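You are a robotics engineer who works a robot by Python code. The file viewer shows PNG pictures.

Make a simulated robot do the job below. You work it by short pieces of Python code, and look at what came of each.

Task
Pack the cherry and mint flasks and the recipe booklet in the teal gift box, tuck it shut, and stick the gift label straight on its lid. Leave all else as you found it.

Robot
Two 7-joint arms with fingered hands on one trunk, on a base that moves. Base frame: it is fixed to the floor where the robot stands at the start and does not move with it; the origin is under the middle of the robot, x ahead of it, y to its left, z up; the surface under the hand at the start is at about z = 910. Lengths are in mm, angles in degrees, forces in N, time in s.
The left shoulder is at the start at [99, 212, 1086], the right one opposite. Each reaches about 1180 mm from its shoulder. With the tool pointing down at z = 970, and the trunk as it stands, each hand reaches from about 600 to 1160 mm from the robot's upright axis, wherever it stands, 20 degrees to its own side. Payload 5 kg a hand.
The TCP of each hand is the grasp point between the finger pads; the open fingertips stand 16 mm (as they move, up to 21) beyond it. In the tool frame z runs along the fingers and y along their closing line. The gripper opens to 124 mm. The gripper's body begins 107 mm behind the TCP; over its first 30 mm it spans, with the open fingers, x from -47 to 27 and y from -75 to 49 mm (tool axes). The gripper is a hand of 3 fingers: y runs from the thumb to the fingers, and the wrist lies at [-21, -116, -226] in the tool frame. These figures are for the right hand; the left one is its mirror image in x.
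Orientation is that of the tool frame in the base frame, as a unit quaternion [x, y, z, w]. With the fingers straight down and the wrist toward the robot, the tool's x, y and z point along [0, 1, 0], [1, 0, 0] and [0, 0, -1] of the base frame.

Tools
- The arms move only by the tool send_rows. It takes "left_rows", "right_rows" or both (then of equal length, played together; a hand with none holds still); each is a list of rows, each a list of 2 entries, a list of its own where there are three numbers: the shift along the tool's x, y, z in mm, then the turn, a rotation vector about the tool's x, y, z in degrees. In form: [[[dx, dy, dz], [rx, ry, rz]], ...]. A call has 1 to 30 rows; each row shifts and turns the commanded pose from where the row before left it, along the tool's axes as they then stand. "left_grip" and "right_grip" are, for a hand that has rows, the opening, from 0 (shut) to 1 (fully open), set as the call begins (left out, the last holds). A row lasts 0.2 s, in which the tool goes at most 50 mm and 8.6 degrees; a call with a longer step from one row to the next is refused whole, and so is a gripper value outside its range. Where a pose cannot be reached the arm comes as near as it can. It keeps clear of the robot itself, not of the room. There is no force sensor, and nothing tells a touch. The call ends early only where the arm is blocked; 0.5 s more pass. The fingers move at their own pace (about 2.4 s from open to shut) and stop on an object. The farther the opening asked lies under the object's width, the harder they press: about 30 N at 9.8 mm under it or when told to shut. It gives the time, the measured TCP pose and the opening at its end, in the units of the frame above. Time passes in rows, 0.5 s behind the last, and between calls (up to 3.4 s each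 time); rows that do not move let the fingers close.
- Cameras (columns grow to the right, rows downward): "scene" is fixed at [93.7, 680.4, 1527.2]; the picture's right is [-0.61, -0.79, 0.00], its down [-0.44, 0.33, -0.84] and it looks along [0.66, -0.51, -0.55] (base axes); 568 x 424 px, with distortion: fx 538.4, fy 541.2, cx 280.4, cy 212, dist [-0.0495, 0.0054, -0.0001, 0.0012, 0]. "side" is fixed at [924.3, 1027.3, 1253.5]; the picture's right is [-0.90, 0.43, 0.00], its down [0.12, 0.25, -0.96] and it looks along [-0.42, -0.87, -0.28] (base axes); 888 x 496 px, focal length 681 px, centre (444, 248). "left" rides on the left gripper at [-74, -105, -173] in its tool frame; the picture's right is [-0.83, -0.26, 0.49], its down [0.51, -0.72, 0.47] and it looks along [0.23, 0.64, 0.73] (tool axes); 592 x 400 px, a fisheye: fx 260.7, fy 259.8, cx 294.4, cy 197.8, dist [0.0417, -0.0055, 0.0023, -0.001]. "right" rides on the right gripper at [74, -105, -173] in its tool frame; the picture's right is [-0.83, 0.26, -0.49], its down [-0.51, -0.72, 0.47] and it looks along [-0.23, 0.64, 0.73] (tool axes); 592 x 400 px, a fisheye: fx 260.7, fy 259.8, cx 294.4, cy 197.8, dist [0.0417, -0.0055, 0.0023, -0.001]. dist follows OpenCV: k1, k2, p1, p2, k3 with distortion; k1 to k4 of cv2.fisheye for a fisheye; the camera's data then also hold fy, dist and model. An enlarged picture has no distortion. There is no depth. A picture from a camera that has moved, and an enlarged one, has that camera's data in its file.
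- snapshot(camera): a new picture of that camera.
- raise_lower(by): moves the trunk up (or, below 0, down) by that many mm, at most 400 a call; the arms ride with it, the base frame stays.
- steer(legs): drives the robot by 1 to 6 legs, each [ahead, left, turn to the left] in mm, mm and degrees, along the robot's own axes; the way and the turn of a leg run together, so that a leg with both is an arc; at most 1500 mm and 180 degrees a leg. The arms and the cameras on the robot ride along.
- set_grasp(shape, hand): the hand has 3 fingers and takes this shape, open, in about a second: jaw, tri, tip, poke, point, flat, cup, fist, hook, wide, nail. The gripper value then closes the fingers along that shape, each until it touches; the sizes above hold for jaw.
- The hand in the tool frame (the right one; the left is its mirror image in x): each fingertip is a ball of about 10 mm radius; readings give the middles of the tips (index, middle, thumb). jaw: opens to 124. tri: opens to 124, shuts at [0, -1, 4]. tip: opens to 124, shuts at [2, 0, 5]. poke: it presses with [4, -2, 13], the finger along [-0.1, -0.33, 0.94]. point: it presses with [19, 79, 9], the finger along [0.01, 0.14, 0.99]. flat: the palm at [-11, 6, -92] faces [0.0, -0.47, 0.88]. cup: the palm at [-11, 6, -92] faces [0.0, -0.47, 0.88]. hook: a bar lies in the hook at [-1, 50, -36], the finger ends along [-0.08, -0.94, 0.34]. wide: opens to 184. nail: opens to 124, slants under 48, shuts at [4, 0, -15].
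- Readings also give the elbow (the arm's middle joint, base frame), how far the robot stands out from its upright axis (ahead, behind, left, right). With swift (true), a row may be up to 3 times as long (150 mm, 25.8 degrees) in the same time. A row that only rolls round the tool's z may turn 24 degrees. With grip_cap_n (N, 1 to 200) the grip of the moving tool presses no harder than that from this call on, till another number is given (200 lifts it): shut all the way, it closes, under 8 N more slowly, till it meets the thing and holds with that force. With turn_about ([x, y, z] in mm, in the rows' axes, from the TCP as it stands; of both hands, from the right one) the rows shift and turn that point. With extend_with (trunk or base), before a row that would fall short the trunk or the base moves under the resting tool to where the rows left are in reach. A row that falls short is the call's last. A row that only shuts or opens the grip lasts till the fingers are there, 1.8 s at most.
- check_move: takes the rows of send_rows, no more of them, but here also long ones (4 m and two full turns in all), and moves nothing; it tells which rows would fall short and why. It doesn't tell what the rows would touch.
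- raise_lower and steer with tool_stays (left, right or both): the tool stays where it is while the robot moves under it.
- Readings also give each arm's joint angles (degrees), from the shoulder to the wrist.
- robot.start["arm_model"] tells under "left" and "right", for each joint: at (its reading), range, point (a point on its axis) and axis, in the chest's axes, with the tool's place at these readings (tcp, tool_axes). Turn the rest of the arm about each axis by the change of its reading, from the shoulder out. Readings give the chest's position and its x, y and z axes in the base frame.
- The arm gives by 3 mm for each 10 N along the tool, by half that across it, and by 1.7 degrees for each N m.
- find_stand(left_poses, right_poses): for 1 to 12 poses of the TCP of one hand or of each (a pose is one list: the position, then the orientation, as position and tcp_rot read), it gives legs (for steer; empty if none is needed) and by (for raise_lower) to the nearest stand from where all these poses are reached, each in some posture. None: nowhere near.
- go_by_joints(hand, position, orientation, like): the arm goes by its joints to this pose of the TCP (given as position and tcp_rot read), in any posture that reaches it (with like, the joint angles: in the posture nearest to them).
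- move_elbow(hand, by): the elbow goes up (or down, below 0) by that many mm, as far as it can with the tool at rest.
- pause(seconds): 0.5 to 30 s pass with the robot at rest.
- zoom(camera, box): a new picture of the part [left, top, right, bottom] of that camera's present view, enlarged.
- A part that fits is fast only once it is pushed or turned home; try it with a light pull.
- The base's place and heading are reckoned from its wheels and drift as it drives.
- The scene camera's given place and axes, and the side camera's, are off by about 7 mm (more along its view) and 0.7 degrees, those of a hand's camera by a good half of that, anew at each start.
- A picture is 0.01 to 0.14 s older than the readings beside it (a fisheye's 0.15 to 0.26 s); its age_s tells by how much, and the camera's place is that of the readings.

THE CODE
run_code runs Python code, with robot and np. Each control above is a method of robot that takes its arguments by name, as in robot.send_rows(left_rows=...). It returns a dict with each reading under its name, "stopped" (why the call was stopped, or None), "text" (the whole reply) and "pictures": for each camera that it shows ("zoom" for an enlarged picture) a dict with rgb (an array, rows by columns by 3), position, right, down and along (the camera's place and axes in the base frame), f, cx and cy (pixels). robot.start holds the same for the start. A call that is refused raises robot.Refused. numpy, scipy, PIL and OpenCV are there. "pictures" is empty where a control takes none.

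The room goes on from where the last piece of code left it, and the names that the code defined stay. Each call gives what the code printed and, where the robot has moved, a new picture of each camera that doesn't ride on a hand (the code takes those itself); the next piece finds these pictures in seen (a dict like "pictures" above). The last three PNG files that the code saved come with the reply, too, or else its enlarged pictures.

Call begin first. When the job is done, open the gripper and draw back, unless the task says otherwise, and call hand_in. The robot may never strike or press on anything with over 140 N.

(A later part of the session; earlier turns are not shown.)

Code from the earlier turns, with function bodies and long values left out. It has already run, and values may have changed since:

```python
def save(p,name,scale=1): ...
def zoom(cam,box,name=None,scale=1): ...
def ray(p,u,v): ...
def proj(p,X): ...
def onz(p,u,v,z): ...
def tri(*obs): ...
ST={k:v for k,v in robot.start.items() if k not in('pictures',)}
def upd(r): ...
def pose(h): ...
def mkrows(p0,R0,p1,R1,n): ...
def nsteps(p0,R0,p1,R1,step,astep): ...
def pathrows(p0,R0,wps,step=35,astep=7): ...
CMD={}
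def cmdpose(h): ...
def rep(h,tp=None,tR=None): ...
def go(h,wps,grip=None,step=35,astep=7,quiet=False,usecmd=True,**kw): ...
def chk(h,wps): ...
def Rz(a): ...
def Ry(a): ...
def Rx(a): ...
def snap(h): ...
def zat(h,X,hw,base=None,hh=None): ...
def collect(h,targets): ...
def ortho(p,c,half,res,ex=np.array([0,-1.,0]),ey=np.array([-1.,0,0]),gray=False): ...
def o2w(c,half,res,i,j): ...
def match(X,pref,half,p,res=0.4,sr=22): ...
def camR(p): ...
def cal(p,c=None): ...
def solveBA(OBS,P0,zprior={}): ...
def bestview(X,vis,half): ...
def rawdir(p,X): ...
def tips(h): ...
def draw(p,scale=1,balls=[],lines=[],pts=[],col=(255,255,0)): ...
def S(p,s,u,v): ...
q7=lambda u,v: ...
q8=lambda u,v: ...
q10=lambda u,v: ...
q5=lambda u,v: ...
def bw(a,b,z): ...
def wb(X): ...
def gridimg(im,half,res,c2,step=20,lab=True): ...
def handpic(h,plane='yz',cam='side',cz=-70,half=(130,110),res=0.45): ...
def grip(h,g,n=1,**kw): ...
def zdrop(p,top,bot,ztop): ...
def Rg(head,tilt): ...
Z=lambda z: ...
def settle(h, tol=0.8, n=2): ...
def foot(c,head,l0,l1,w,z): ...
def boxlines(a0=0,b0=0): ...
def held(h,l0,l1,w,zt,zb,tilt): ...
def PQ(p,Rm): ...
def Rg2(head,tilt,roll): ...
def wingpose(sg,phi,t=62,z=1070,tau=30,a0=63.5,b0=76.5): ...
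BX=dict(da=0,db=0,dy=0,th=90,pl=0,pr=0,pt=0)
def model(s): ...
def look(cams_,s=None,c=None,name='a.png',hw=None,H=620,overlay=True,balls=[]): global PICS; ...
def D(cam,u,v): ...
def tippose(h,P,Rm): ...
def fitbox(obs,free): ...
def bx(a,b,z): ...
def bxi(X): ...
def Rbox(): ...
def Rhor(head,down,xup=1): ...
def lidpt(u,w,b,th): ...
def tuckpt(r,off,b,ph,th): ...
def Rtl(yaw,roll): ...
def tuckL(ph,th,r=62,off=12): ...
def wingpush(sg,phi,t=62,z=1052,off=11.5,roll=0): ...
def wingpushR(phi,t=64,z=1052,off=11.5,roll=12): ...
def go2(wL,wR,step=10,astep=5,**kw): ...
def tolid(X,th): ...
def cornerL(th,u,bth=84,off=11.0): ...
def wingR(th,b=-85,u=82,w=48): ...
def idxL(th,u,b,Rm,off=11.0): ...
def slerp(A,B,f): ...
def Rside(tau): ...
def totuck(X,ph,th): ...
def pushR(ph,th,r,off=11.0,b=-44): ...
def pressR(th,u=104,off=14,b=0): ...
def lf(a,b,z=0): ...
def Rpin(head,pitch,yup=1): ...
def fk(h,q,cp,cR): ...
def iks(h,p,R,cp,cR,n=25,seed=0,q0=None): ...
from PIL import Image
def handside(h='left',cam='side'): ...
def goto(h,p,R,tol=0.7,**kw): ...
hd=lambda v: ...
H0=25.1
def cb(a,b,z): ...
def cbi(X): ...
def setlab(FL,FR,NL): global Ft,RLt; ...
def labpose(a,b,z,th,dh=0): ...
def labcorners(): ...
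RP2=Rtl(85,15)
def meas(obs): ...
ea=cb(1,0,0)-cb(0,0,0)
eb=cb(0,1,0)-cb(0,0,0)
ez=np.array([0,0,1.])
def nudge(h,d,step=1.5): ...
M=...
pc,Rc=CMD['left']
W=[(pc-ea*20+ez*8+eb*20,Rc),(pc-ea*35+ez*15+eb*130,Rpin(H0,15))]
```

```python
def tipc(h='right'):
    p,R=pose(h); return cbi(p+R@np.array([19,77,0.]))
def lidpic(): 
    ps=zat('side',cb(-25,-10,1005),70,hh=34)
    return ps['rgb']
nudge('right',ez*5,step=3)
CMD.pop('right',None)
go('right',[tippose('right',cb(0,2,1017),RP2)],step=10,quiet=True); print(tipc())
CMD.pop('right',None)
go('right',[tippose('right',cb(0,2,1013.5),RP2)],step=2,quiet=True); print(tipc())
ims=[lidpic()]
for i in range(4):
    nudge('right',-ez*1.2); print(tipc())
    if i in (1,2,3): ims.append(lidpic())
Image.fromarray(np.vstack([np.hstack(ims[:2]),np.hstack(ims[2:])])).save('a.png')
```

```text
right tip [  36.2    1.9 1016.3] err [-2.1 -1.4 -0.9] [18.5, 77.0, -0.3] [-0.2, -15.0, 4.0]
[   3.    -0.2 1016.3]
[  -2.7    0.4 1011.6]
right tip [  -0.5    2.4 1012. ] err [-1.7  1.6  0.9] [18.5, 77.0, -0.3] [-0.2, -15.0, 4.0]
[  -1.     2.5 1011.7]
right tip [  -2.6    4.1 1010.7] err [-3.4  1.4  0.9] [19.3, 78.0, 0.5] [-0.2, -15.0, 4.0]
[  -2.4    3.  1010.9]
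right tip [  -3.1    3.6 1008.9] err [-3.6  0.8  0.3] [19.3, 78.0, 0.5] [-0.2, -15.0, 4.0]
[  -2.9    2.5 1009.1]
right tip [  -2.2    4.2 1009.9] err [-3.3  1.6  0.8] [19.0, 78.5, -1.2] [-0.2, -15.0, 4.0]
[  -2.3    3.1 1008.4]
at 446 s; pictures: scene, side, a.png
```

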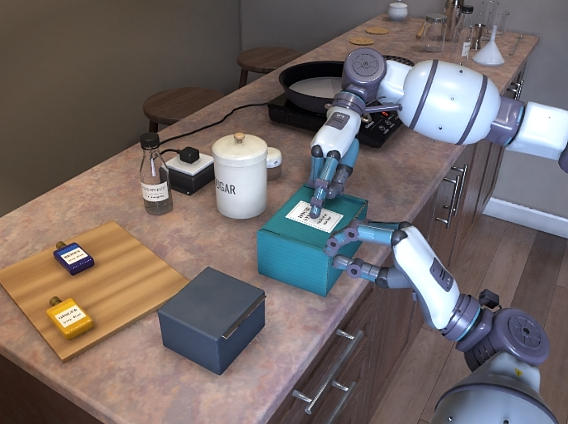

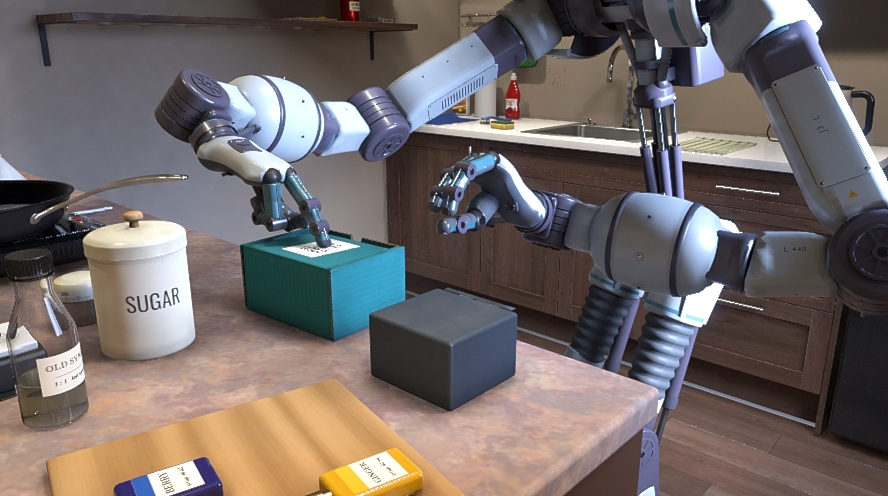

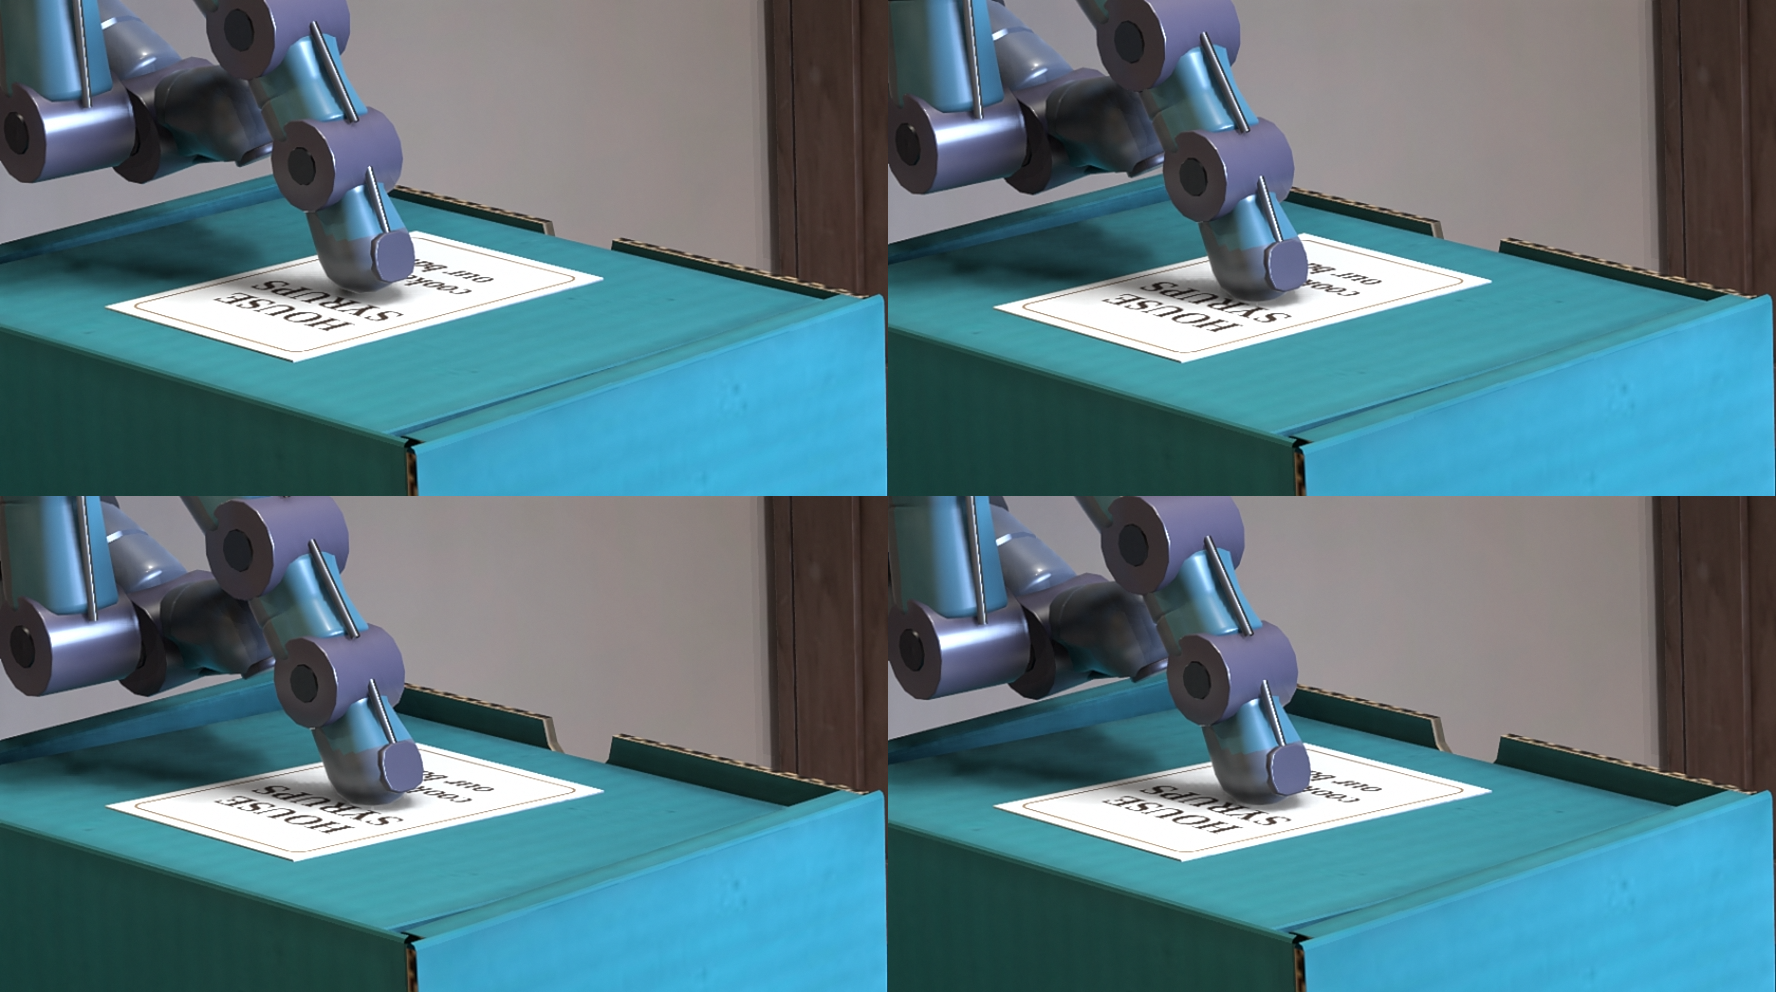

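```python
ims=[lidpic()]
for i in range(3):
    nudge('right',-ez*0.9); print(tipc())
    ims.append(lidpic())
Image.fromarray(np.vstack([np.hstack(ims[:2]),np.hstack(ims[2:])])).save('a.png')
```

```text
right tip [  -1.7    0.9 1007.6] err [-2.   0.4  1. ] [19.1, 76.4, -0.1] [-0.2, -15.0, 4.0]
[  -1.6    1.5 1007.7]
right tip [  -1.2    3.  1006.8] err [-1.6  0.5  0.4] [19.0, 78.7, -0.1] [-0.2, -15.0, 4.0]
[  -1.4    1.4 1006.2]
right tip [  -1.7    2.6 1006.6] err [-1.9  0.1  0.8] [19.0, 78.7, -0.1] [-0.2, -15.0, 4.0]
[  -1.8    1.  1006. ]
at 447 s; pictures: scene, side, a.png
```

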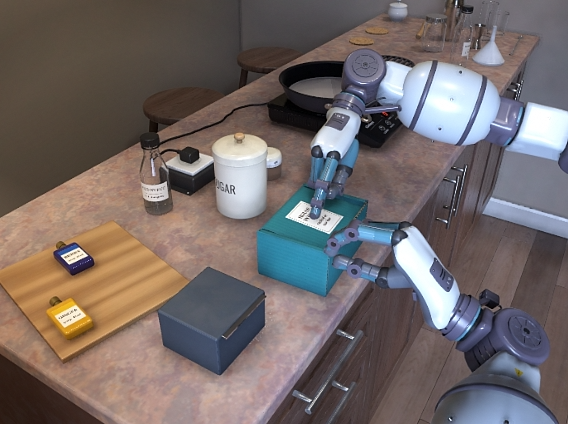

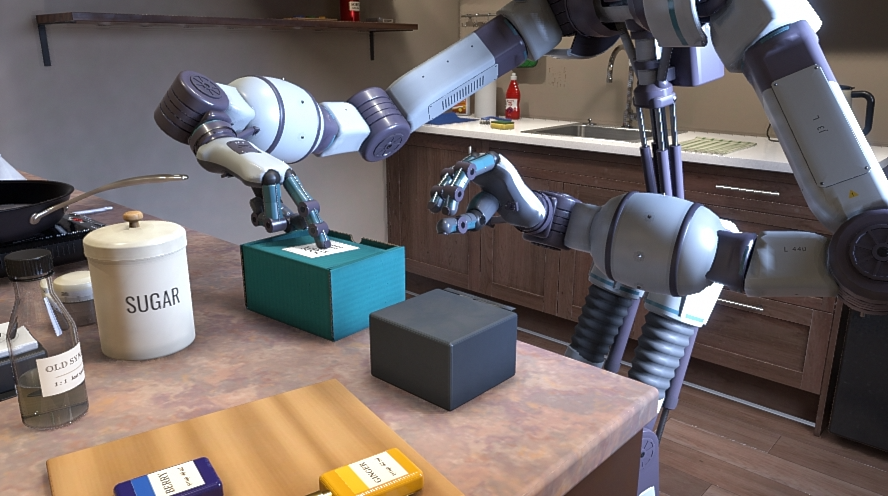

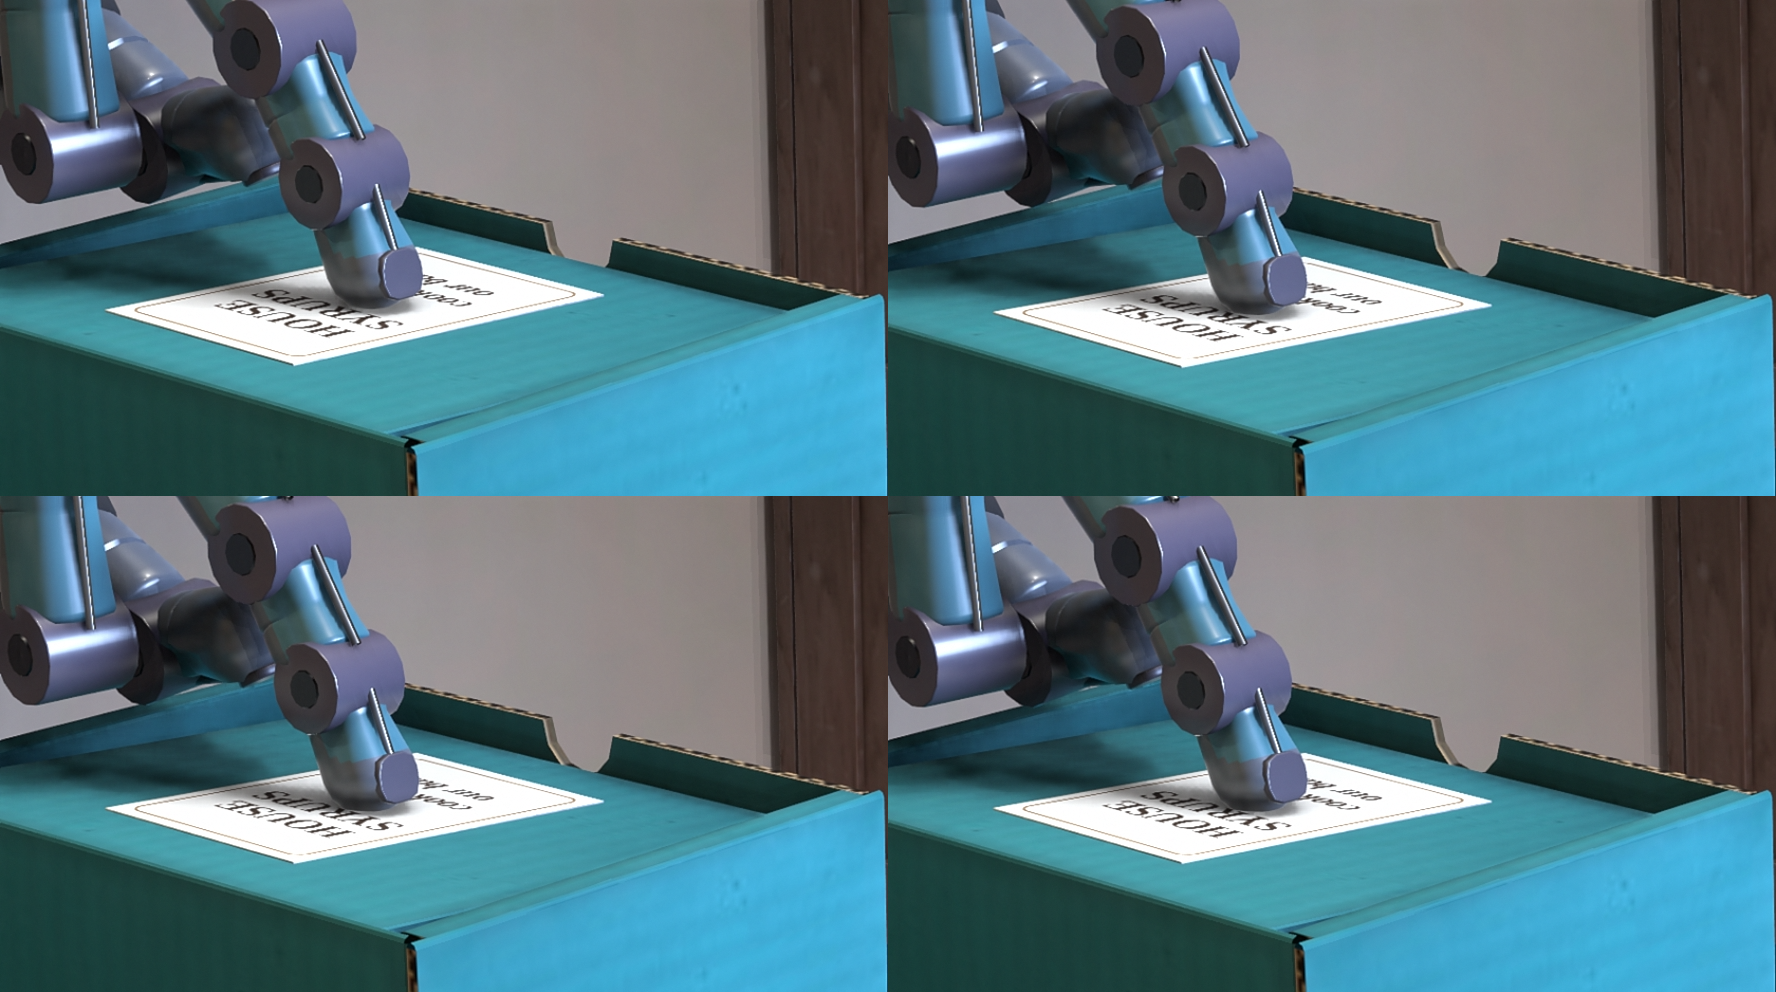

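```python
ims=[]
r=robot.pause(seconds=1.5); upd(r)
ims.append(lidpic())
for d in [1.5,2.5,14]:
    nudge('right',ez*d,step=2); print(tipc())
    if d==14: r=robot.pause(seconds=2); upd(r)
    ims.append(lidpic())
Image.fromarray(np.vstack([np.hstack(ims[:2]),np.hstack(ims[2:])])).save('a.png')
```

```text
right tip [  -1.2    1.6 1007.3] err [-1.3  1.4  0.4] [19.5, 76.6, -0.4] [-0.2, -15.0, 4.0]
[  -0.7    2.  1007. ]
right tip [   0.8   -0.7 1007.5] err [-1.4  0.3  0.3] [16.9, 75.0, 0.9] [-0.2, -15.0, 4.0]
[  -1.1    1.2 1008.9]
right tip [  -1.3    1.7 1023.5] err [-2.4 -0.6  0.8] [18.0, 78.0, 0.0] [-0.2, -15.0, 4.0]
[  -2.4    0.8 1023.3]
at 454 s; pictures: scene, side, a.png
```

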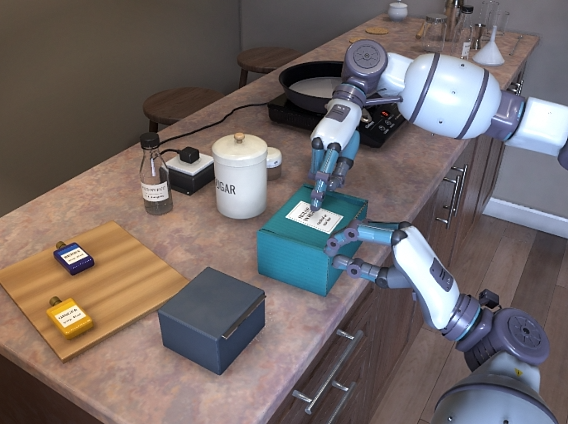

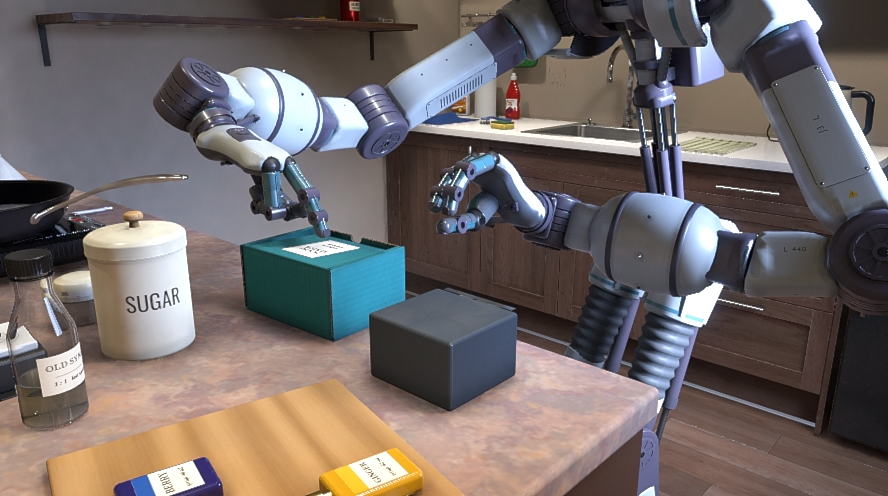

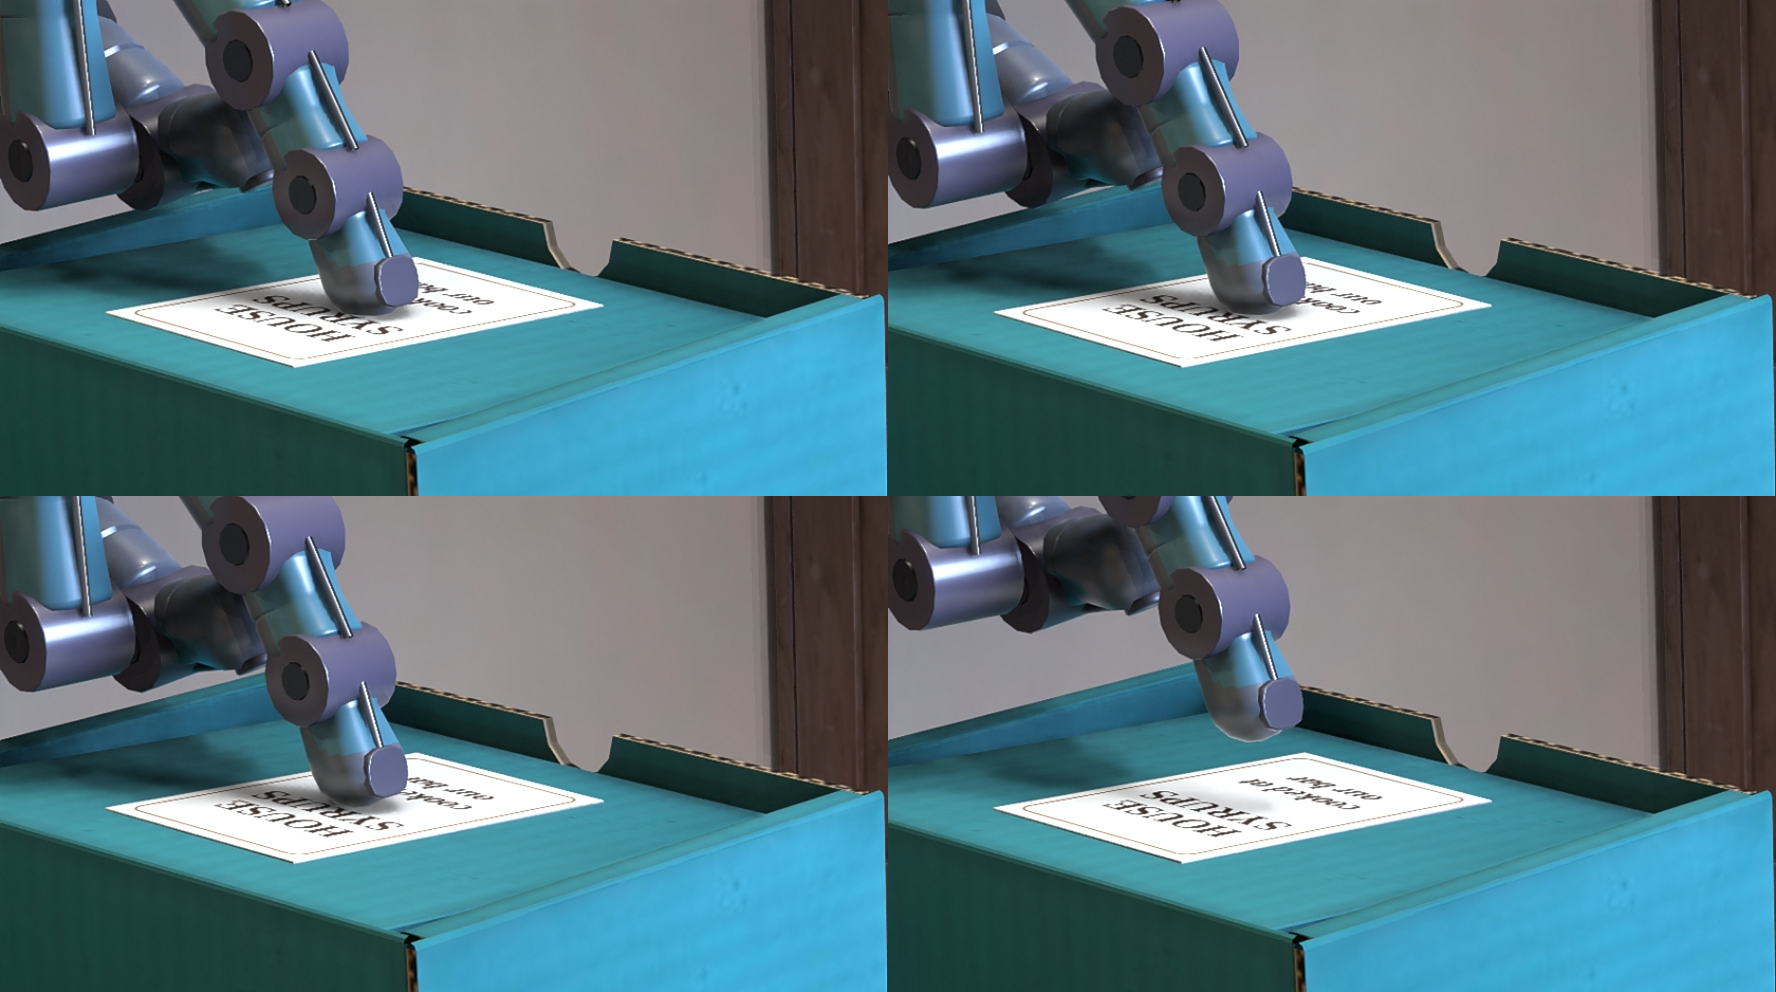

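```python
s=dict(BX); 
for k,v in model(s).items():
    print(k, [bxi(np.array(x)).round(0).tolist() for x in v][:8])
look(['side','scene','right'],c=cb(-10,0,998),hw=85,overlay=False,name='a.png',H=620)
```

```text
lid [[64.0, 76.0, 1002.0], [-60.0, 76.0, 1002.0], [-60.0, -76.0, 1002.0], [64.0, -77.0, 1002.0], [64.0, 76.0, 1002.0]]
pl [[60.0, 77.0, 1002.0], [56.0, 77.0, 982.0], [48.0, 78.0, 962.0], [38.0, 78.0, 947.0], [23.0, 79.0, 932.0], [8.0, 79.0, 920.0], [-26.0, 79.0, 920.0], [-54.0, 76.0, 1002.0]]
pr [[60.0, -76.0, 1002.0], [56.0, -77.0, 982.0], [48.0, -78.0, 962.0], [38.0, -78.0, 947.0], [24.0, -79.0, 932.0], [9.0, -79.0, 920.0], [-26.0, -79.0, 920.0], [-54.0, -76.0, 1002.0]]
pt [[-61.0, 72.0, 1002.0], [-61.0, 72.0, 946.0], [-61.0, 69.0, 934.0], [-60.0, 59.0, 925.0], [-61.0, 47.0, 922.0], [-60.0, -47.0, 922.0], [-61.0, -59.0, 925.0], [-60.0, -69.0, 934.0]]
top [[-66.0, -90.0, 1000.0], [65.0, -90.0, 1000.0], [65.0, 90.0, 1000.0], [-66.0, 90.0, 1000.0], [-66.0, -90.0, 1000.0]]
bot [[-66.0, -90.0, 908.0], [65.0, -90.0, 908.0], [65.0, 90.0, 908.0], [-66.0, 90.0, 908.0], [-66.0, -90.0, 908.0]]
at 454 s; pictures: a.png
```

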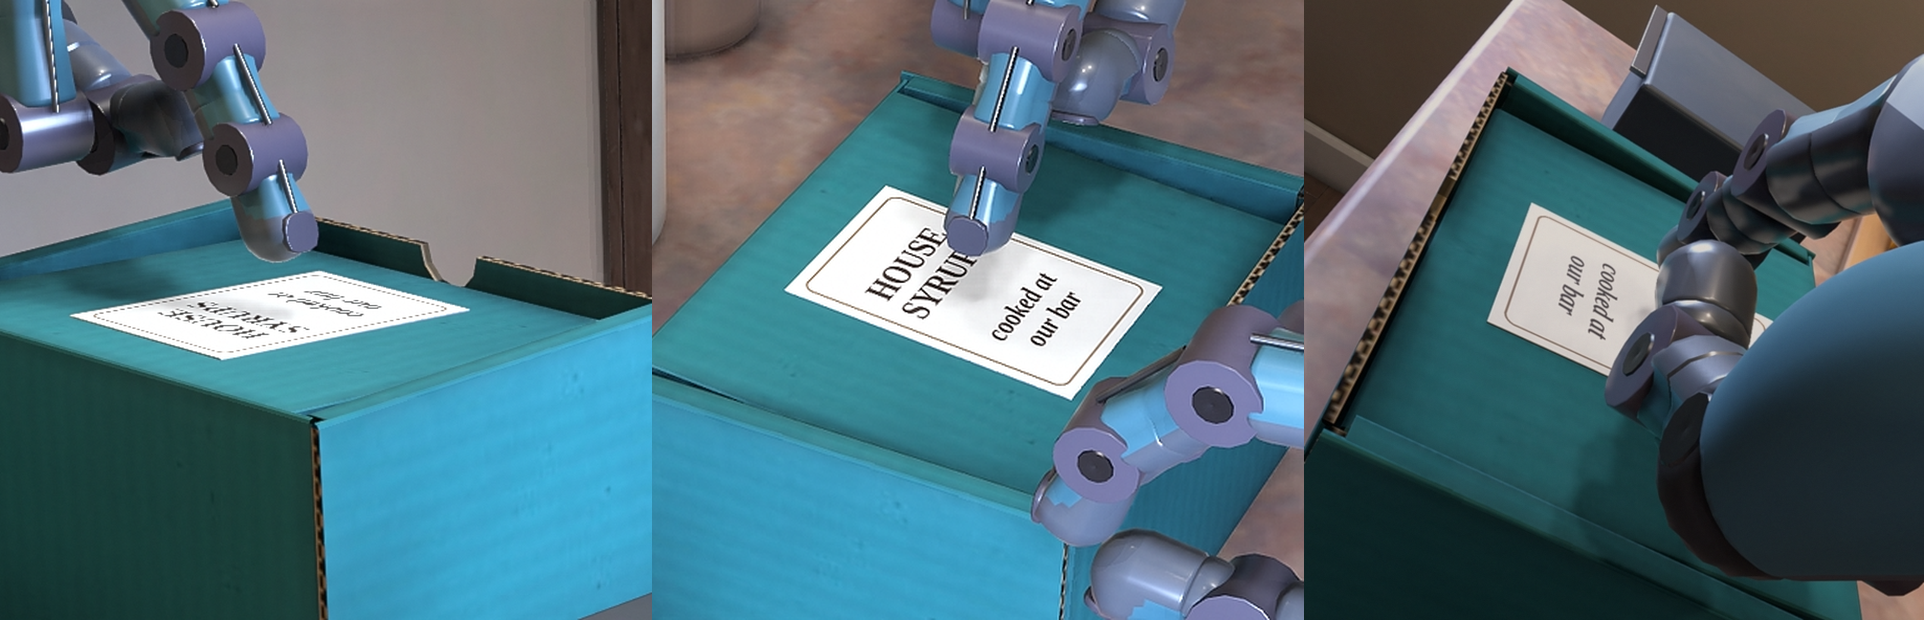

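```python
M=meas({'FL':[('side',220,359),('scene',784,290)],
     'FR':[('side',70,315),('scene',886,185)],
     'NR':[('side',319,270),('scene',1162,285)],
     'NL':[('side',470,310),('scene',1073,400)]})
print(hd(M['FL']-M['NL']),hd(M['NL']-M['NR'])-90, np.degrees(np.arcsin((M['FL'][2]+M['FR'][2]-M['NL'][2]-M['NR'][2])/170)))
CMD.pop('right',None)
go('right',[tippose('right',cb(0,2,1011),RP2)],step=4,quiet=True); print(tipc())
ims=[lidpic()]
for d in [3,1.5,1.5]:
    nudge('right',-ez*d,step=1); print(tipc())
    ims.append(lidpic())
Image.fromarray(np.vstack([np.hstack(ims[:2]),np.hstack(ims[2:])])).save('a.png')
```

```text
FL [  43.    28.7 1000. ] [0.1 0.1]
FR [  41.9  -31.4 1000.4] [0. 0.]
NR [-42.6 -29.9 994.2] [0. 0.]
NL [-42.4  29.8 993.3] [0. 0.]
24.330207497210598 24.821767455214413 4.379470449748541
[   1.     1.3 1007.6]
right tip [   1.6    1.  1006.8] err [ 1.   0.2 -0.4] [18.5, 78.1, 0.0] [-0.2, -15.0, 4.0]
[   1.     0.  1006.5]
right tip [   0.3    1.8 1008.3] err [ 0.4 -0.1  1. ] [19.2, 79.2, -1.1] [-0.2, -15.0, 4.0]
[   0.4   -0.1 1006.6]
right tip [   0.9    2.8 1006.1] err [-0.4  1.5  1.9] [18.5, 78.1, 0.5] [-0.2, -15.0, 4.0]
[   0.3    1.7 1006.3]
at 457 s; pictures: scene, side, a.png
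```

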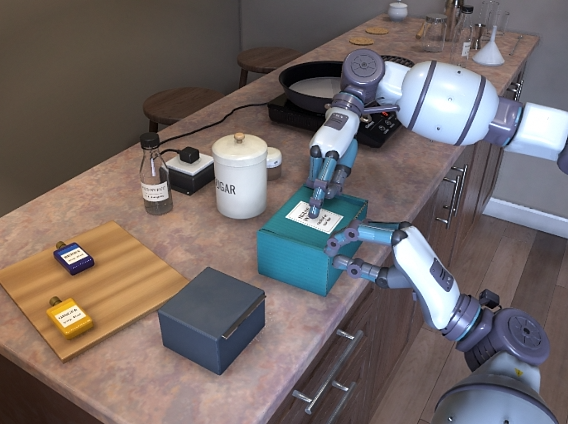

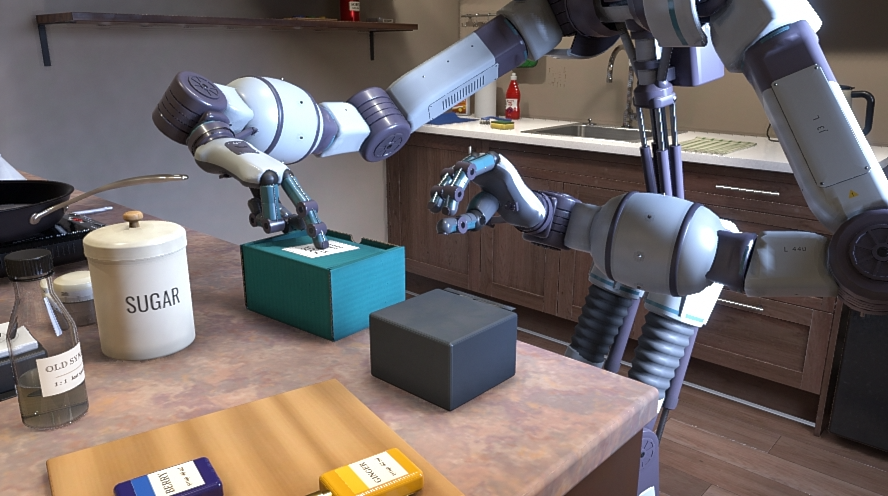

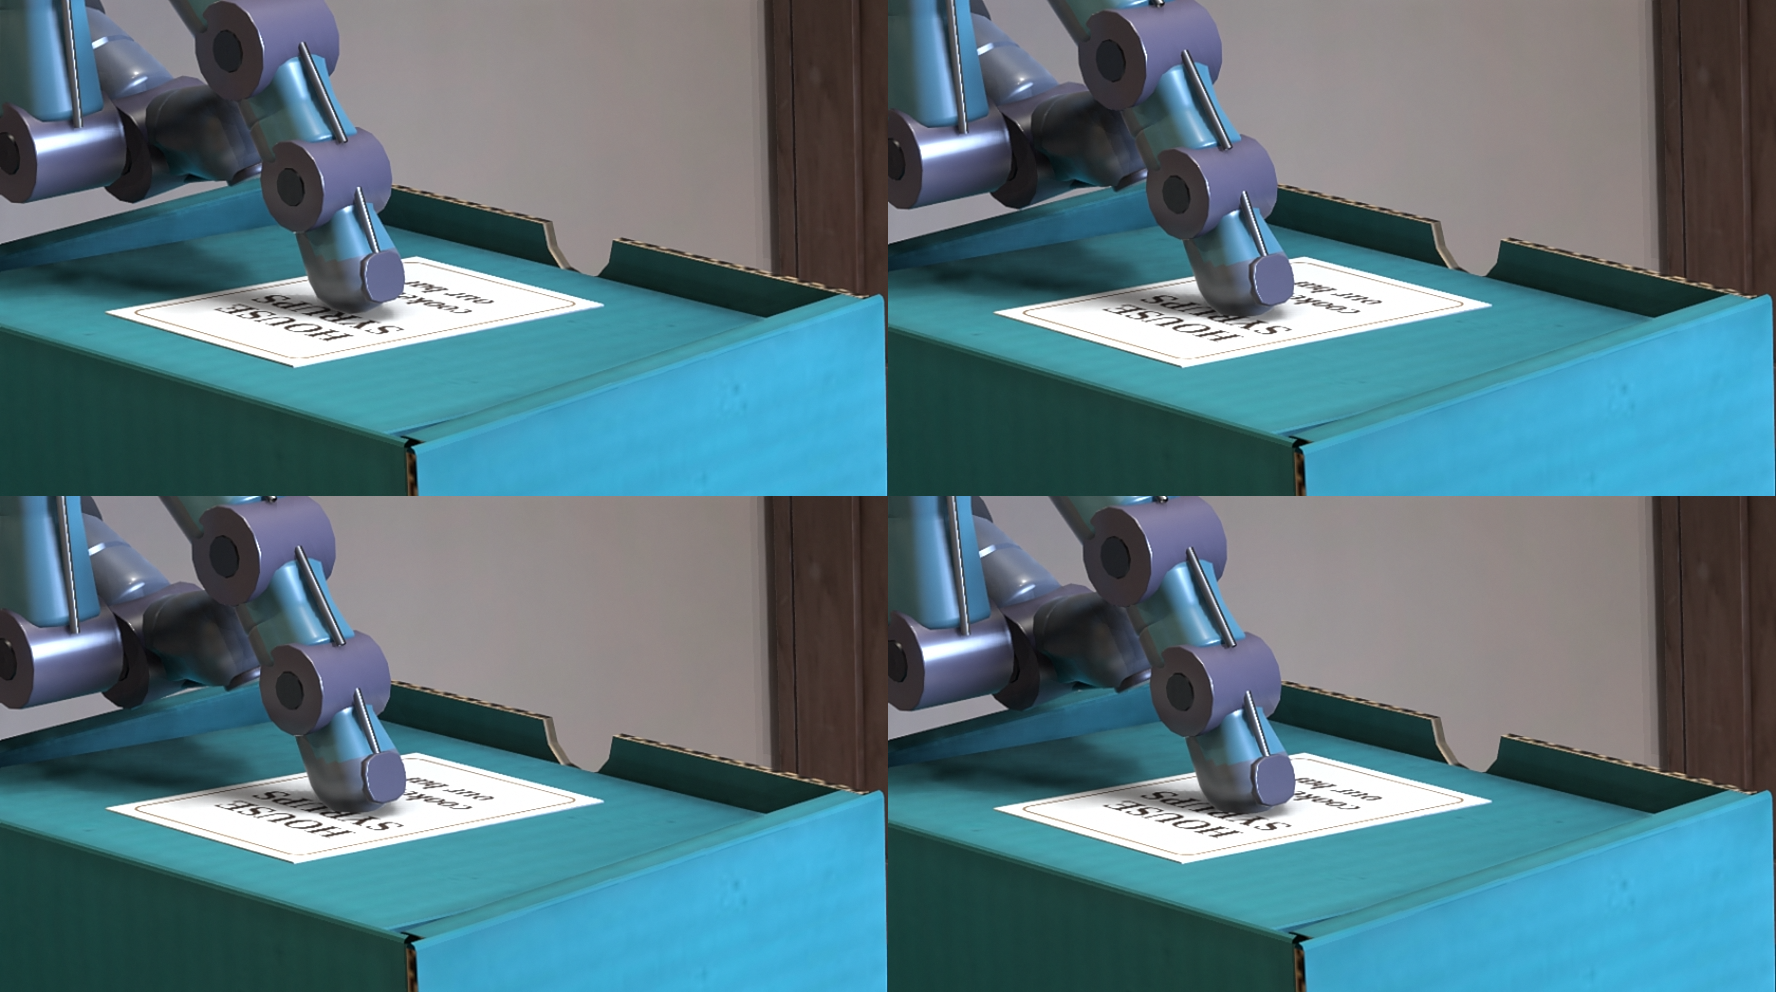

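```python
nudge('right',-ez*2.5,step=1); print(tipc())
r=robot.pause(seconds=2); upd(r)
ims=[lidpic()]
RP3=Rtl(85,9)
def lidz(a): return 996.9+a*0.0765
def presslab(a,b,over=5.5,hold=1.5,pic=False):
    z0=lidz(a)+9.7
    p,R=pose('right'); t=tipc()
    CMD.pop('right',None)
    def tp(a,b,z): return (cb(a,b,z)-RP3@np.array([19,77,0.]),RP3)
    go('right',[(p+ez*12,R)],step=5,quiet=True)
    CMD.pop('right',None)
    go('right',[tp(a,b,z0+9)],step=12,astep=3,quiet=True)
    CMD.pop('right',None)
    go('right',[tp(a,b,z0+3)],step=3,quiet=True)
    t=tipc(); pc,Rc=CMD['right']
    go('right',[(pc-ez*(t[2]-z0+over),Rc)],step=1.5,quiet=True)
    r=robot.pause(seconds=hold); upd(r)
    print((a,b),'tip',tipc(),'below contact',round(z0-tipc()[2],1),ST['right_fingertips'][0])
    if pic: ims.append(lidpic())
presslab(28,18,pic=True)
presslab(28,-18,pic=True)
presslab(-28,-18,pic=True)
Image.fromarray(np.vstack([np.hstack(ims[:2]),np.hstack(ims[2:])])).save('a.png')
```

```text
right tip [  -1.2    1.5 1005.8] err [-0.5 -0.8  3.3] [19.6, 78.9, 0.7] [-0.2, -15.0, 4.0]
[  -0.8   -0.6 1006. ]
(28, 18) tip [  29.2   18.5 1008.9] below contact -0.2 [19.3, 78.3, 0.6]
(28, -18) tip [  26.5  -16.7 1007.6] below contact 1.1 [18.5, 78.1, -0.8]
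(-28, -18) tip [ -27.6  -19.5 1004.2] below contact 0.3 [19.3, 78.2, -0.2]
at 479 s; pictures: scene, side, a.png
```

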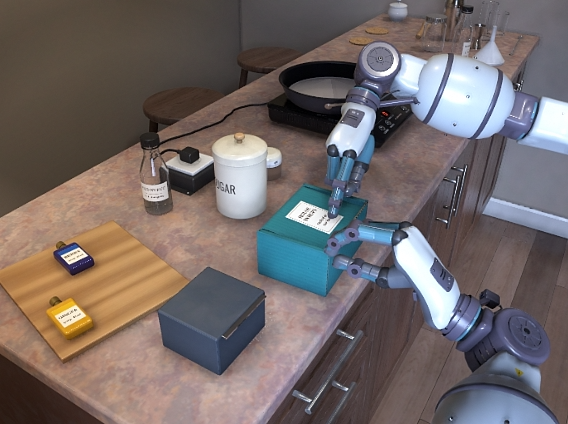

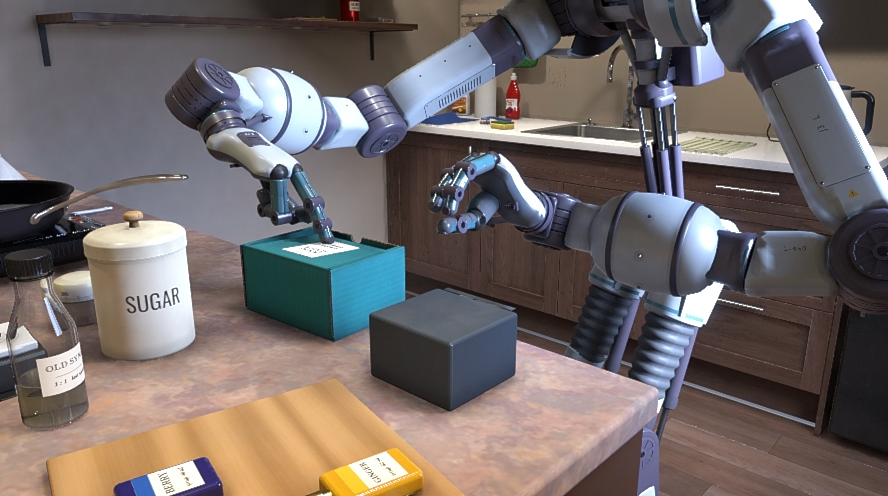

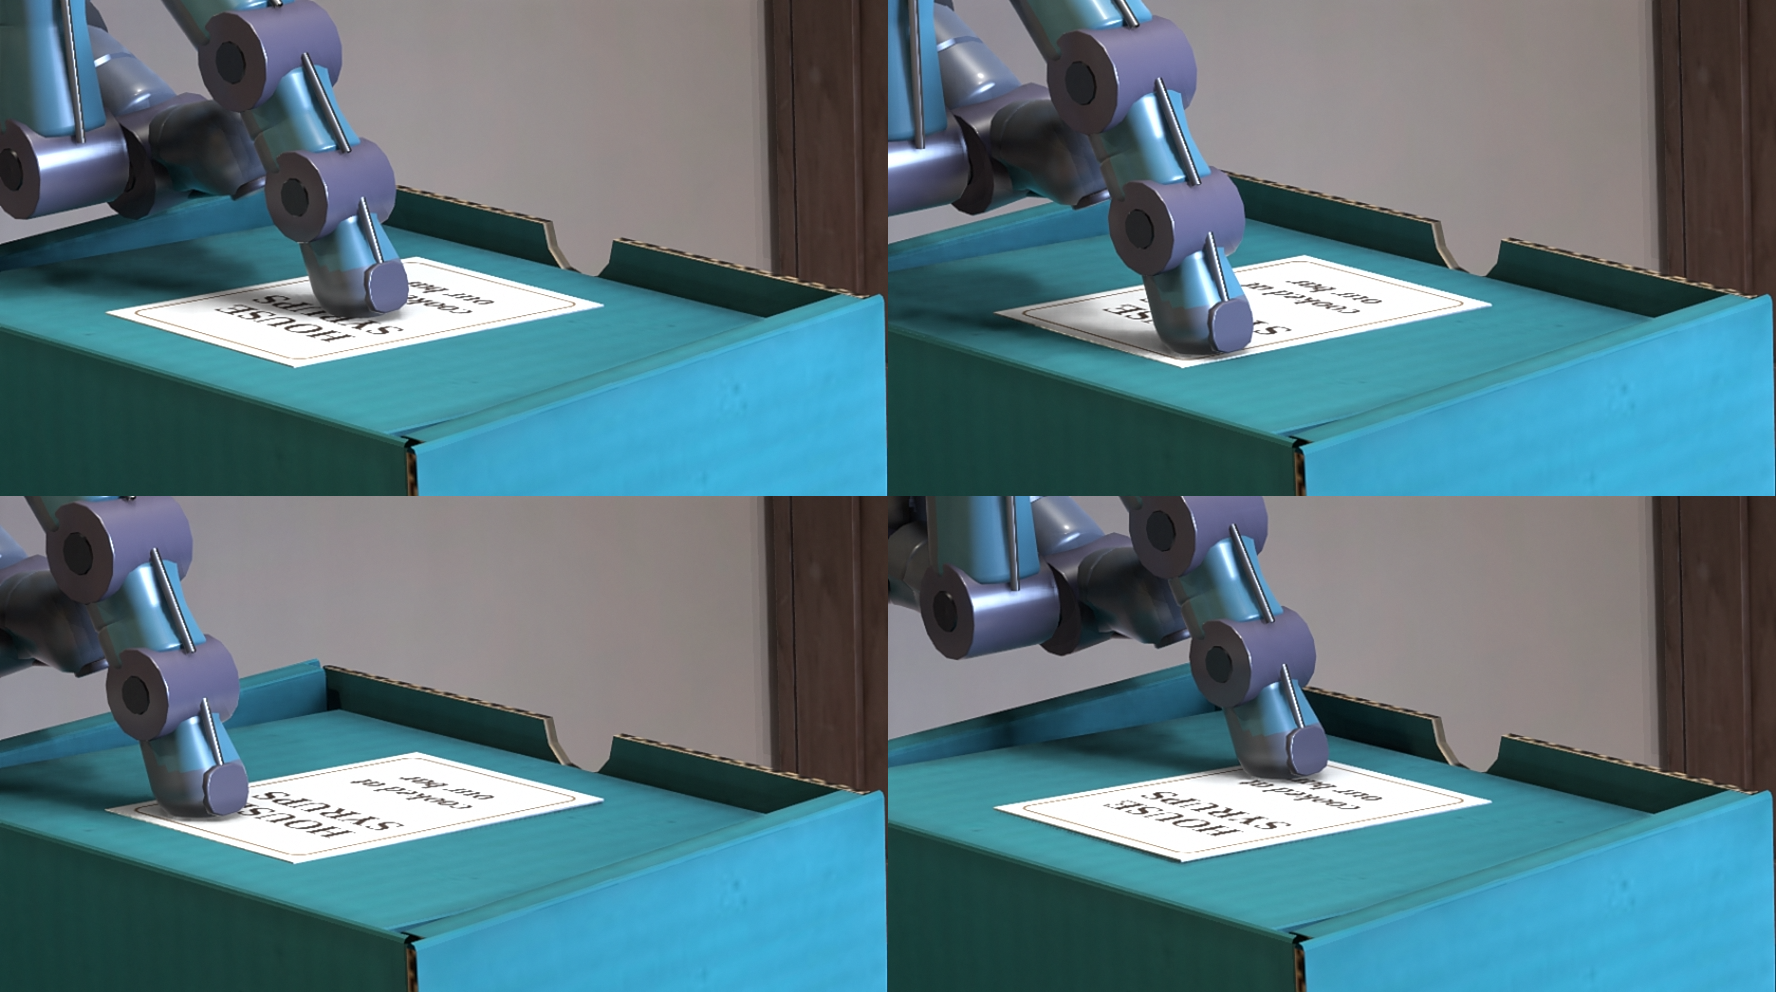

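```python
ims=[]
presslab(-28,18,pic=True)
presslab(-32,0,hold=1)
presslab(0,19,hold=1,pic=True)
presslab(0,-19,hold=1)
presslab(32,0,hold=1,pic=True)
presslab(0,0,over=6.5,hold=2.5,pic=True)
Image.fromarray(np.vstack([np.hstack(ims[:2]),np.hstack(ims[2:])])).save('a.png')
```

```text
(-28, 18) tip [ -28.2   16.6 1004.6] below contact -0.2 [18.5, 78.0, 0.0]
(-32, 0) tip [ -33.4    0.7 1003.1] below contact 1.0 [19.0, 78.3, -0.4]
(0, 19) tip [  -2.7   19.5 1005.3] below contact 1.3 [19.0, 79.1, -0.7]
(0, -19) tip [  -0.9  -19.1 1005.3] below contact 1.3 [18.5, 79.3, -0.9]
(32, 0) tip [  32.1   -0.8 1008.1] below contact 0.9 [18.6, 78.6, 0.2]
(0, 0) tip [   2.4    3.8 1006.5] below contact 0.1 [19.9, 77.1, -0.9]
at 516 s; pictures: scene, side, a.png
```

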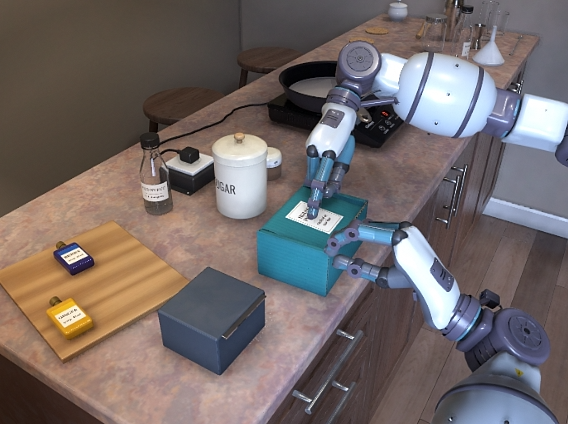

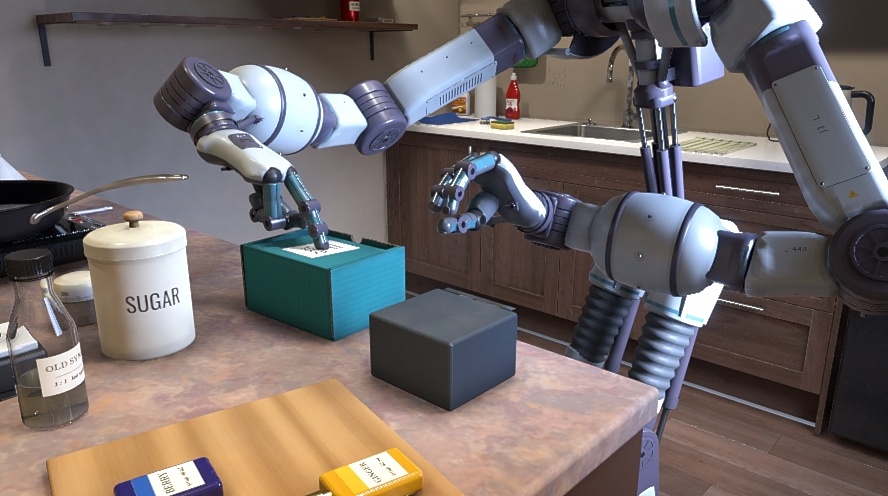

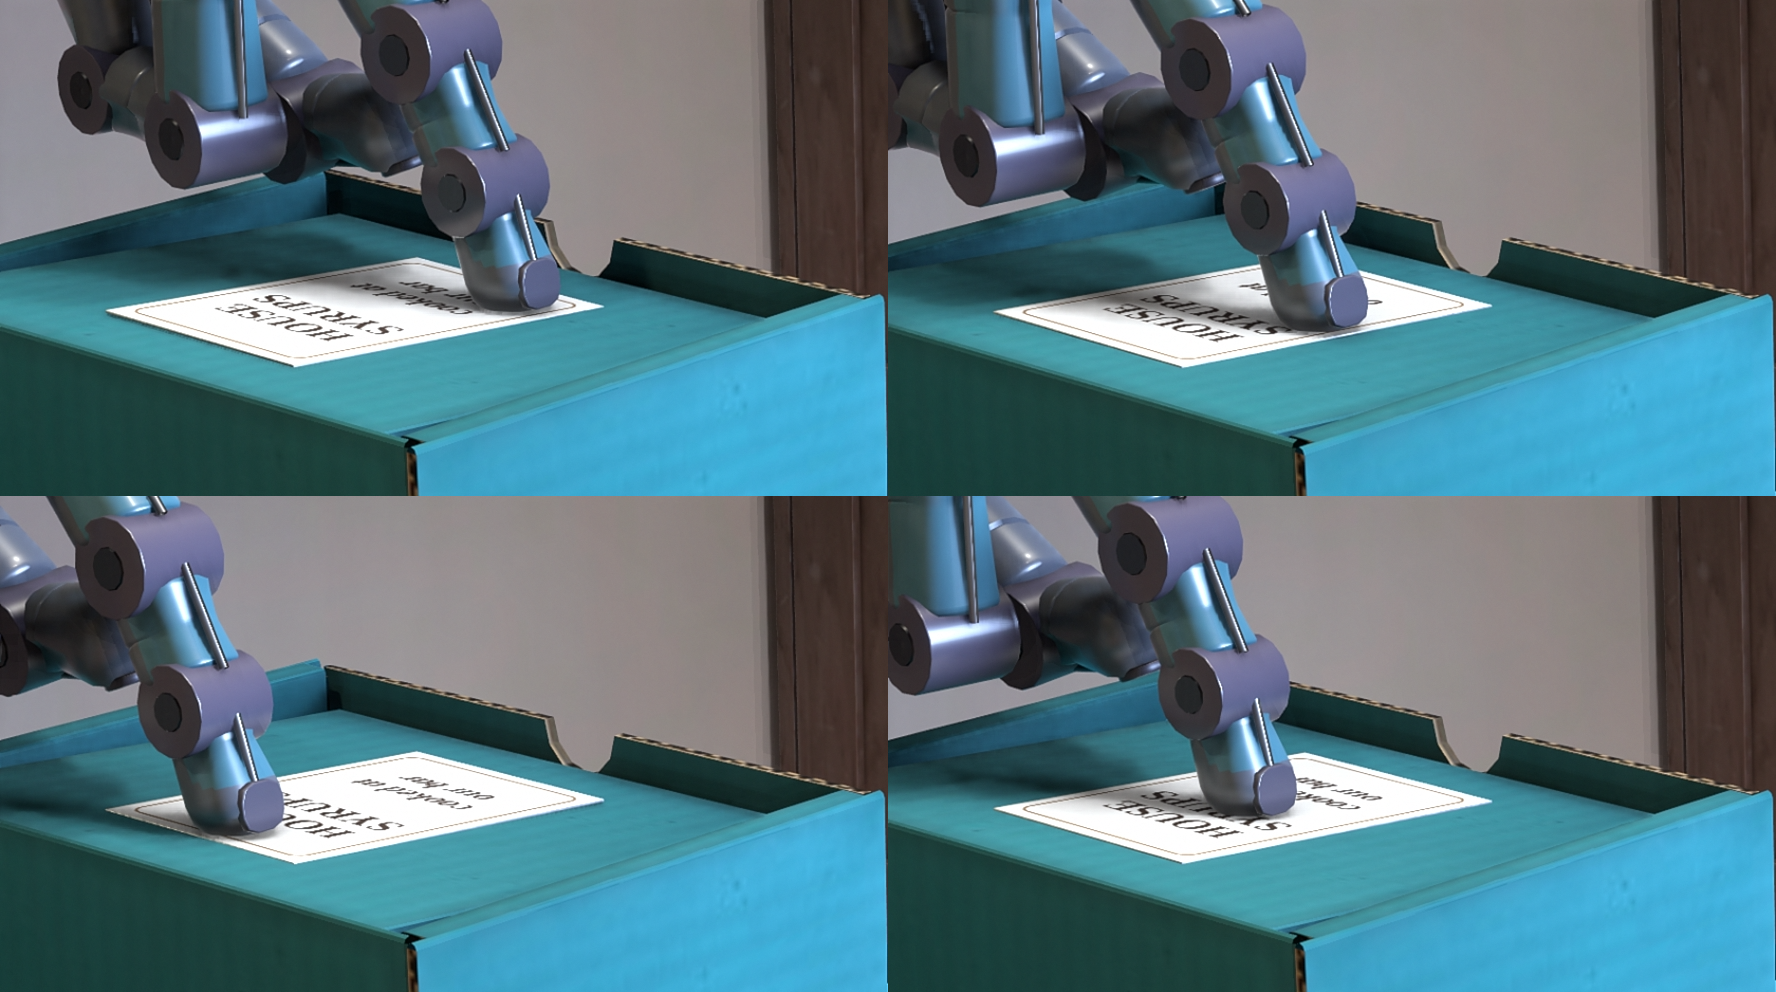

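```python
ims=[]
nudge('right',ez*4.0,step=1); print(tipc()); ims.append(lidpic())
nudge('right',-eb*5+ez*0.8,step=1); print(tipc()); ims.append(lidpic())
nudge('right',-eb*5+ez*1.2,step=1); print(tipc()); ims.append(lidpic())
nudge('right',ez*25,step=5); print(tipc()); ims.append(lidpic())
Image.fromarray(np.vstack([np.hstack(ims[:2]),np.hstack(ims[2:])])).save('a.png')
```

```text
right tip [   2.2    2.8 1007.3] err [0.6 4.6 0.8] [18.8, 76.0, 1.0] [-0.2, -15.0, 4.0]
[   2.1    3.6 1008.5]
right tip [   1.1   -1.6 1006. ] err [ 0.1  3.7 -1.4] [19.3, 77.2, 0.4] [-0.2, -15.0, 4.0]
[   1.4   -1.9 1006.4]
right tip [   1.5   -8.3 1007.2] err [ 1.2  2.3 -1.3] [19.3, 77.2, 0.4] [-0.2, -15.0, 4.0]
[   1.8   -8.6 1007.5]
right tip [   0.9   -6.6 1030.1] err [ 0.4  2.6 -3.2] [19.5, 78.2, 0.2] [-0.2, -15.0, 4.0]
[   1.3   -7.9 1030.1]
at 521 s; pictures: scene, side, a.png
```

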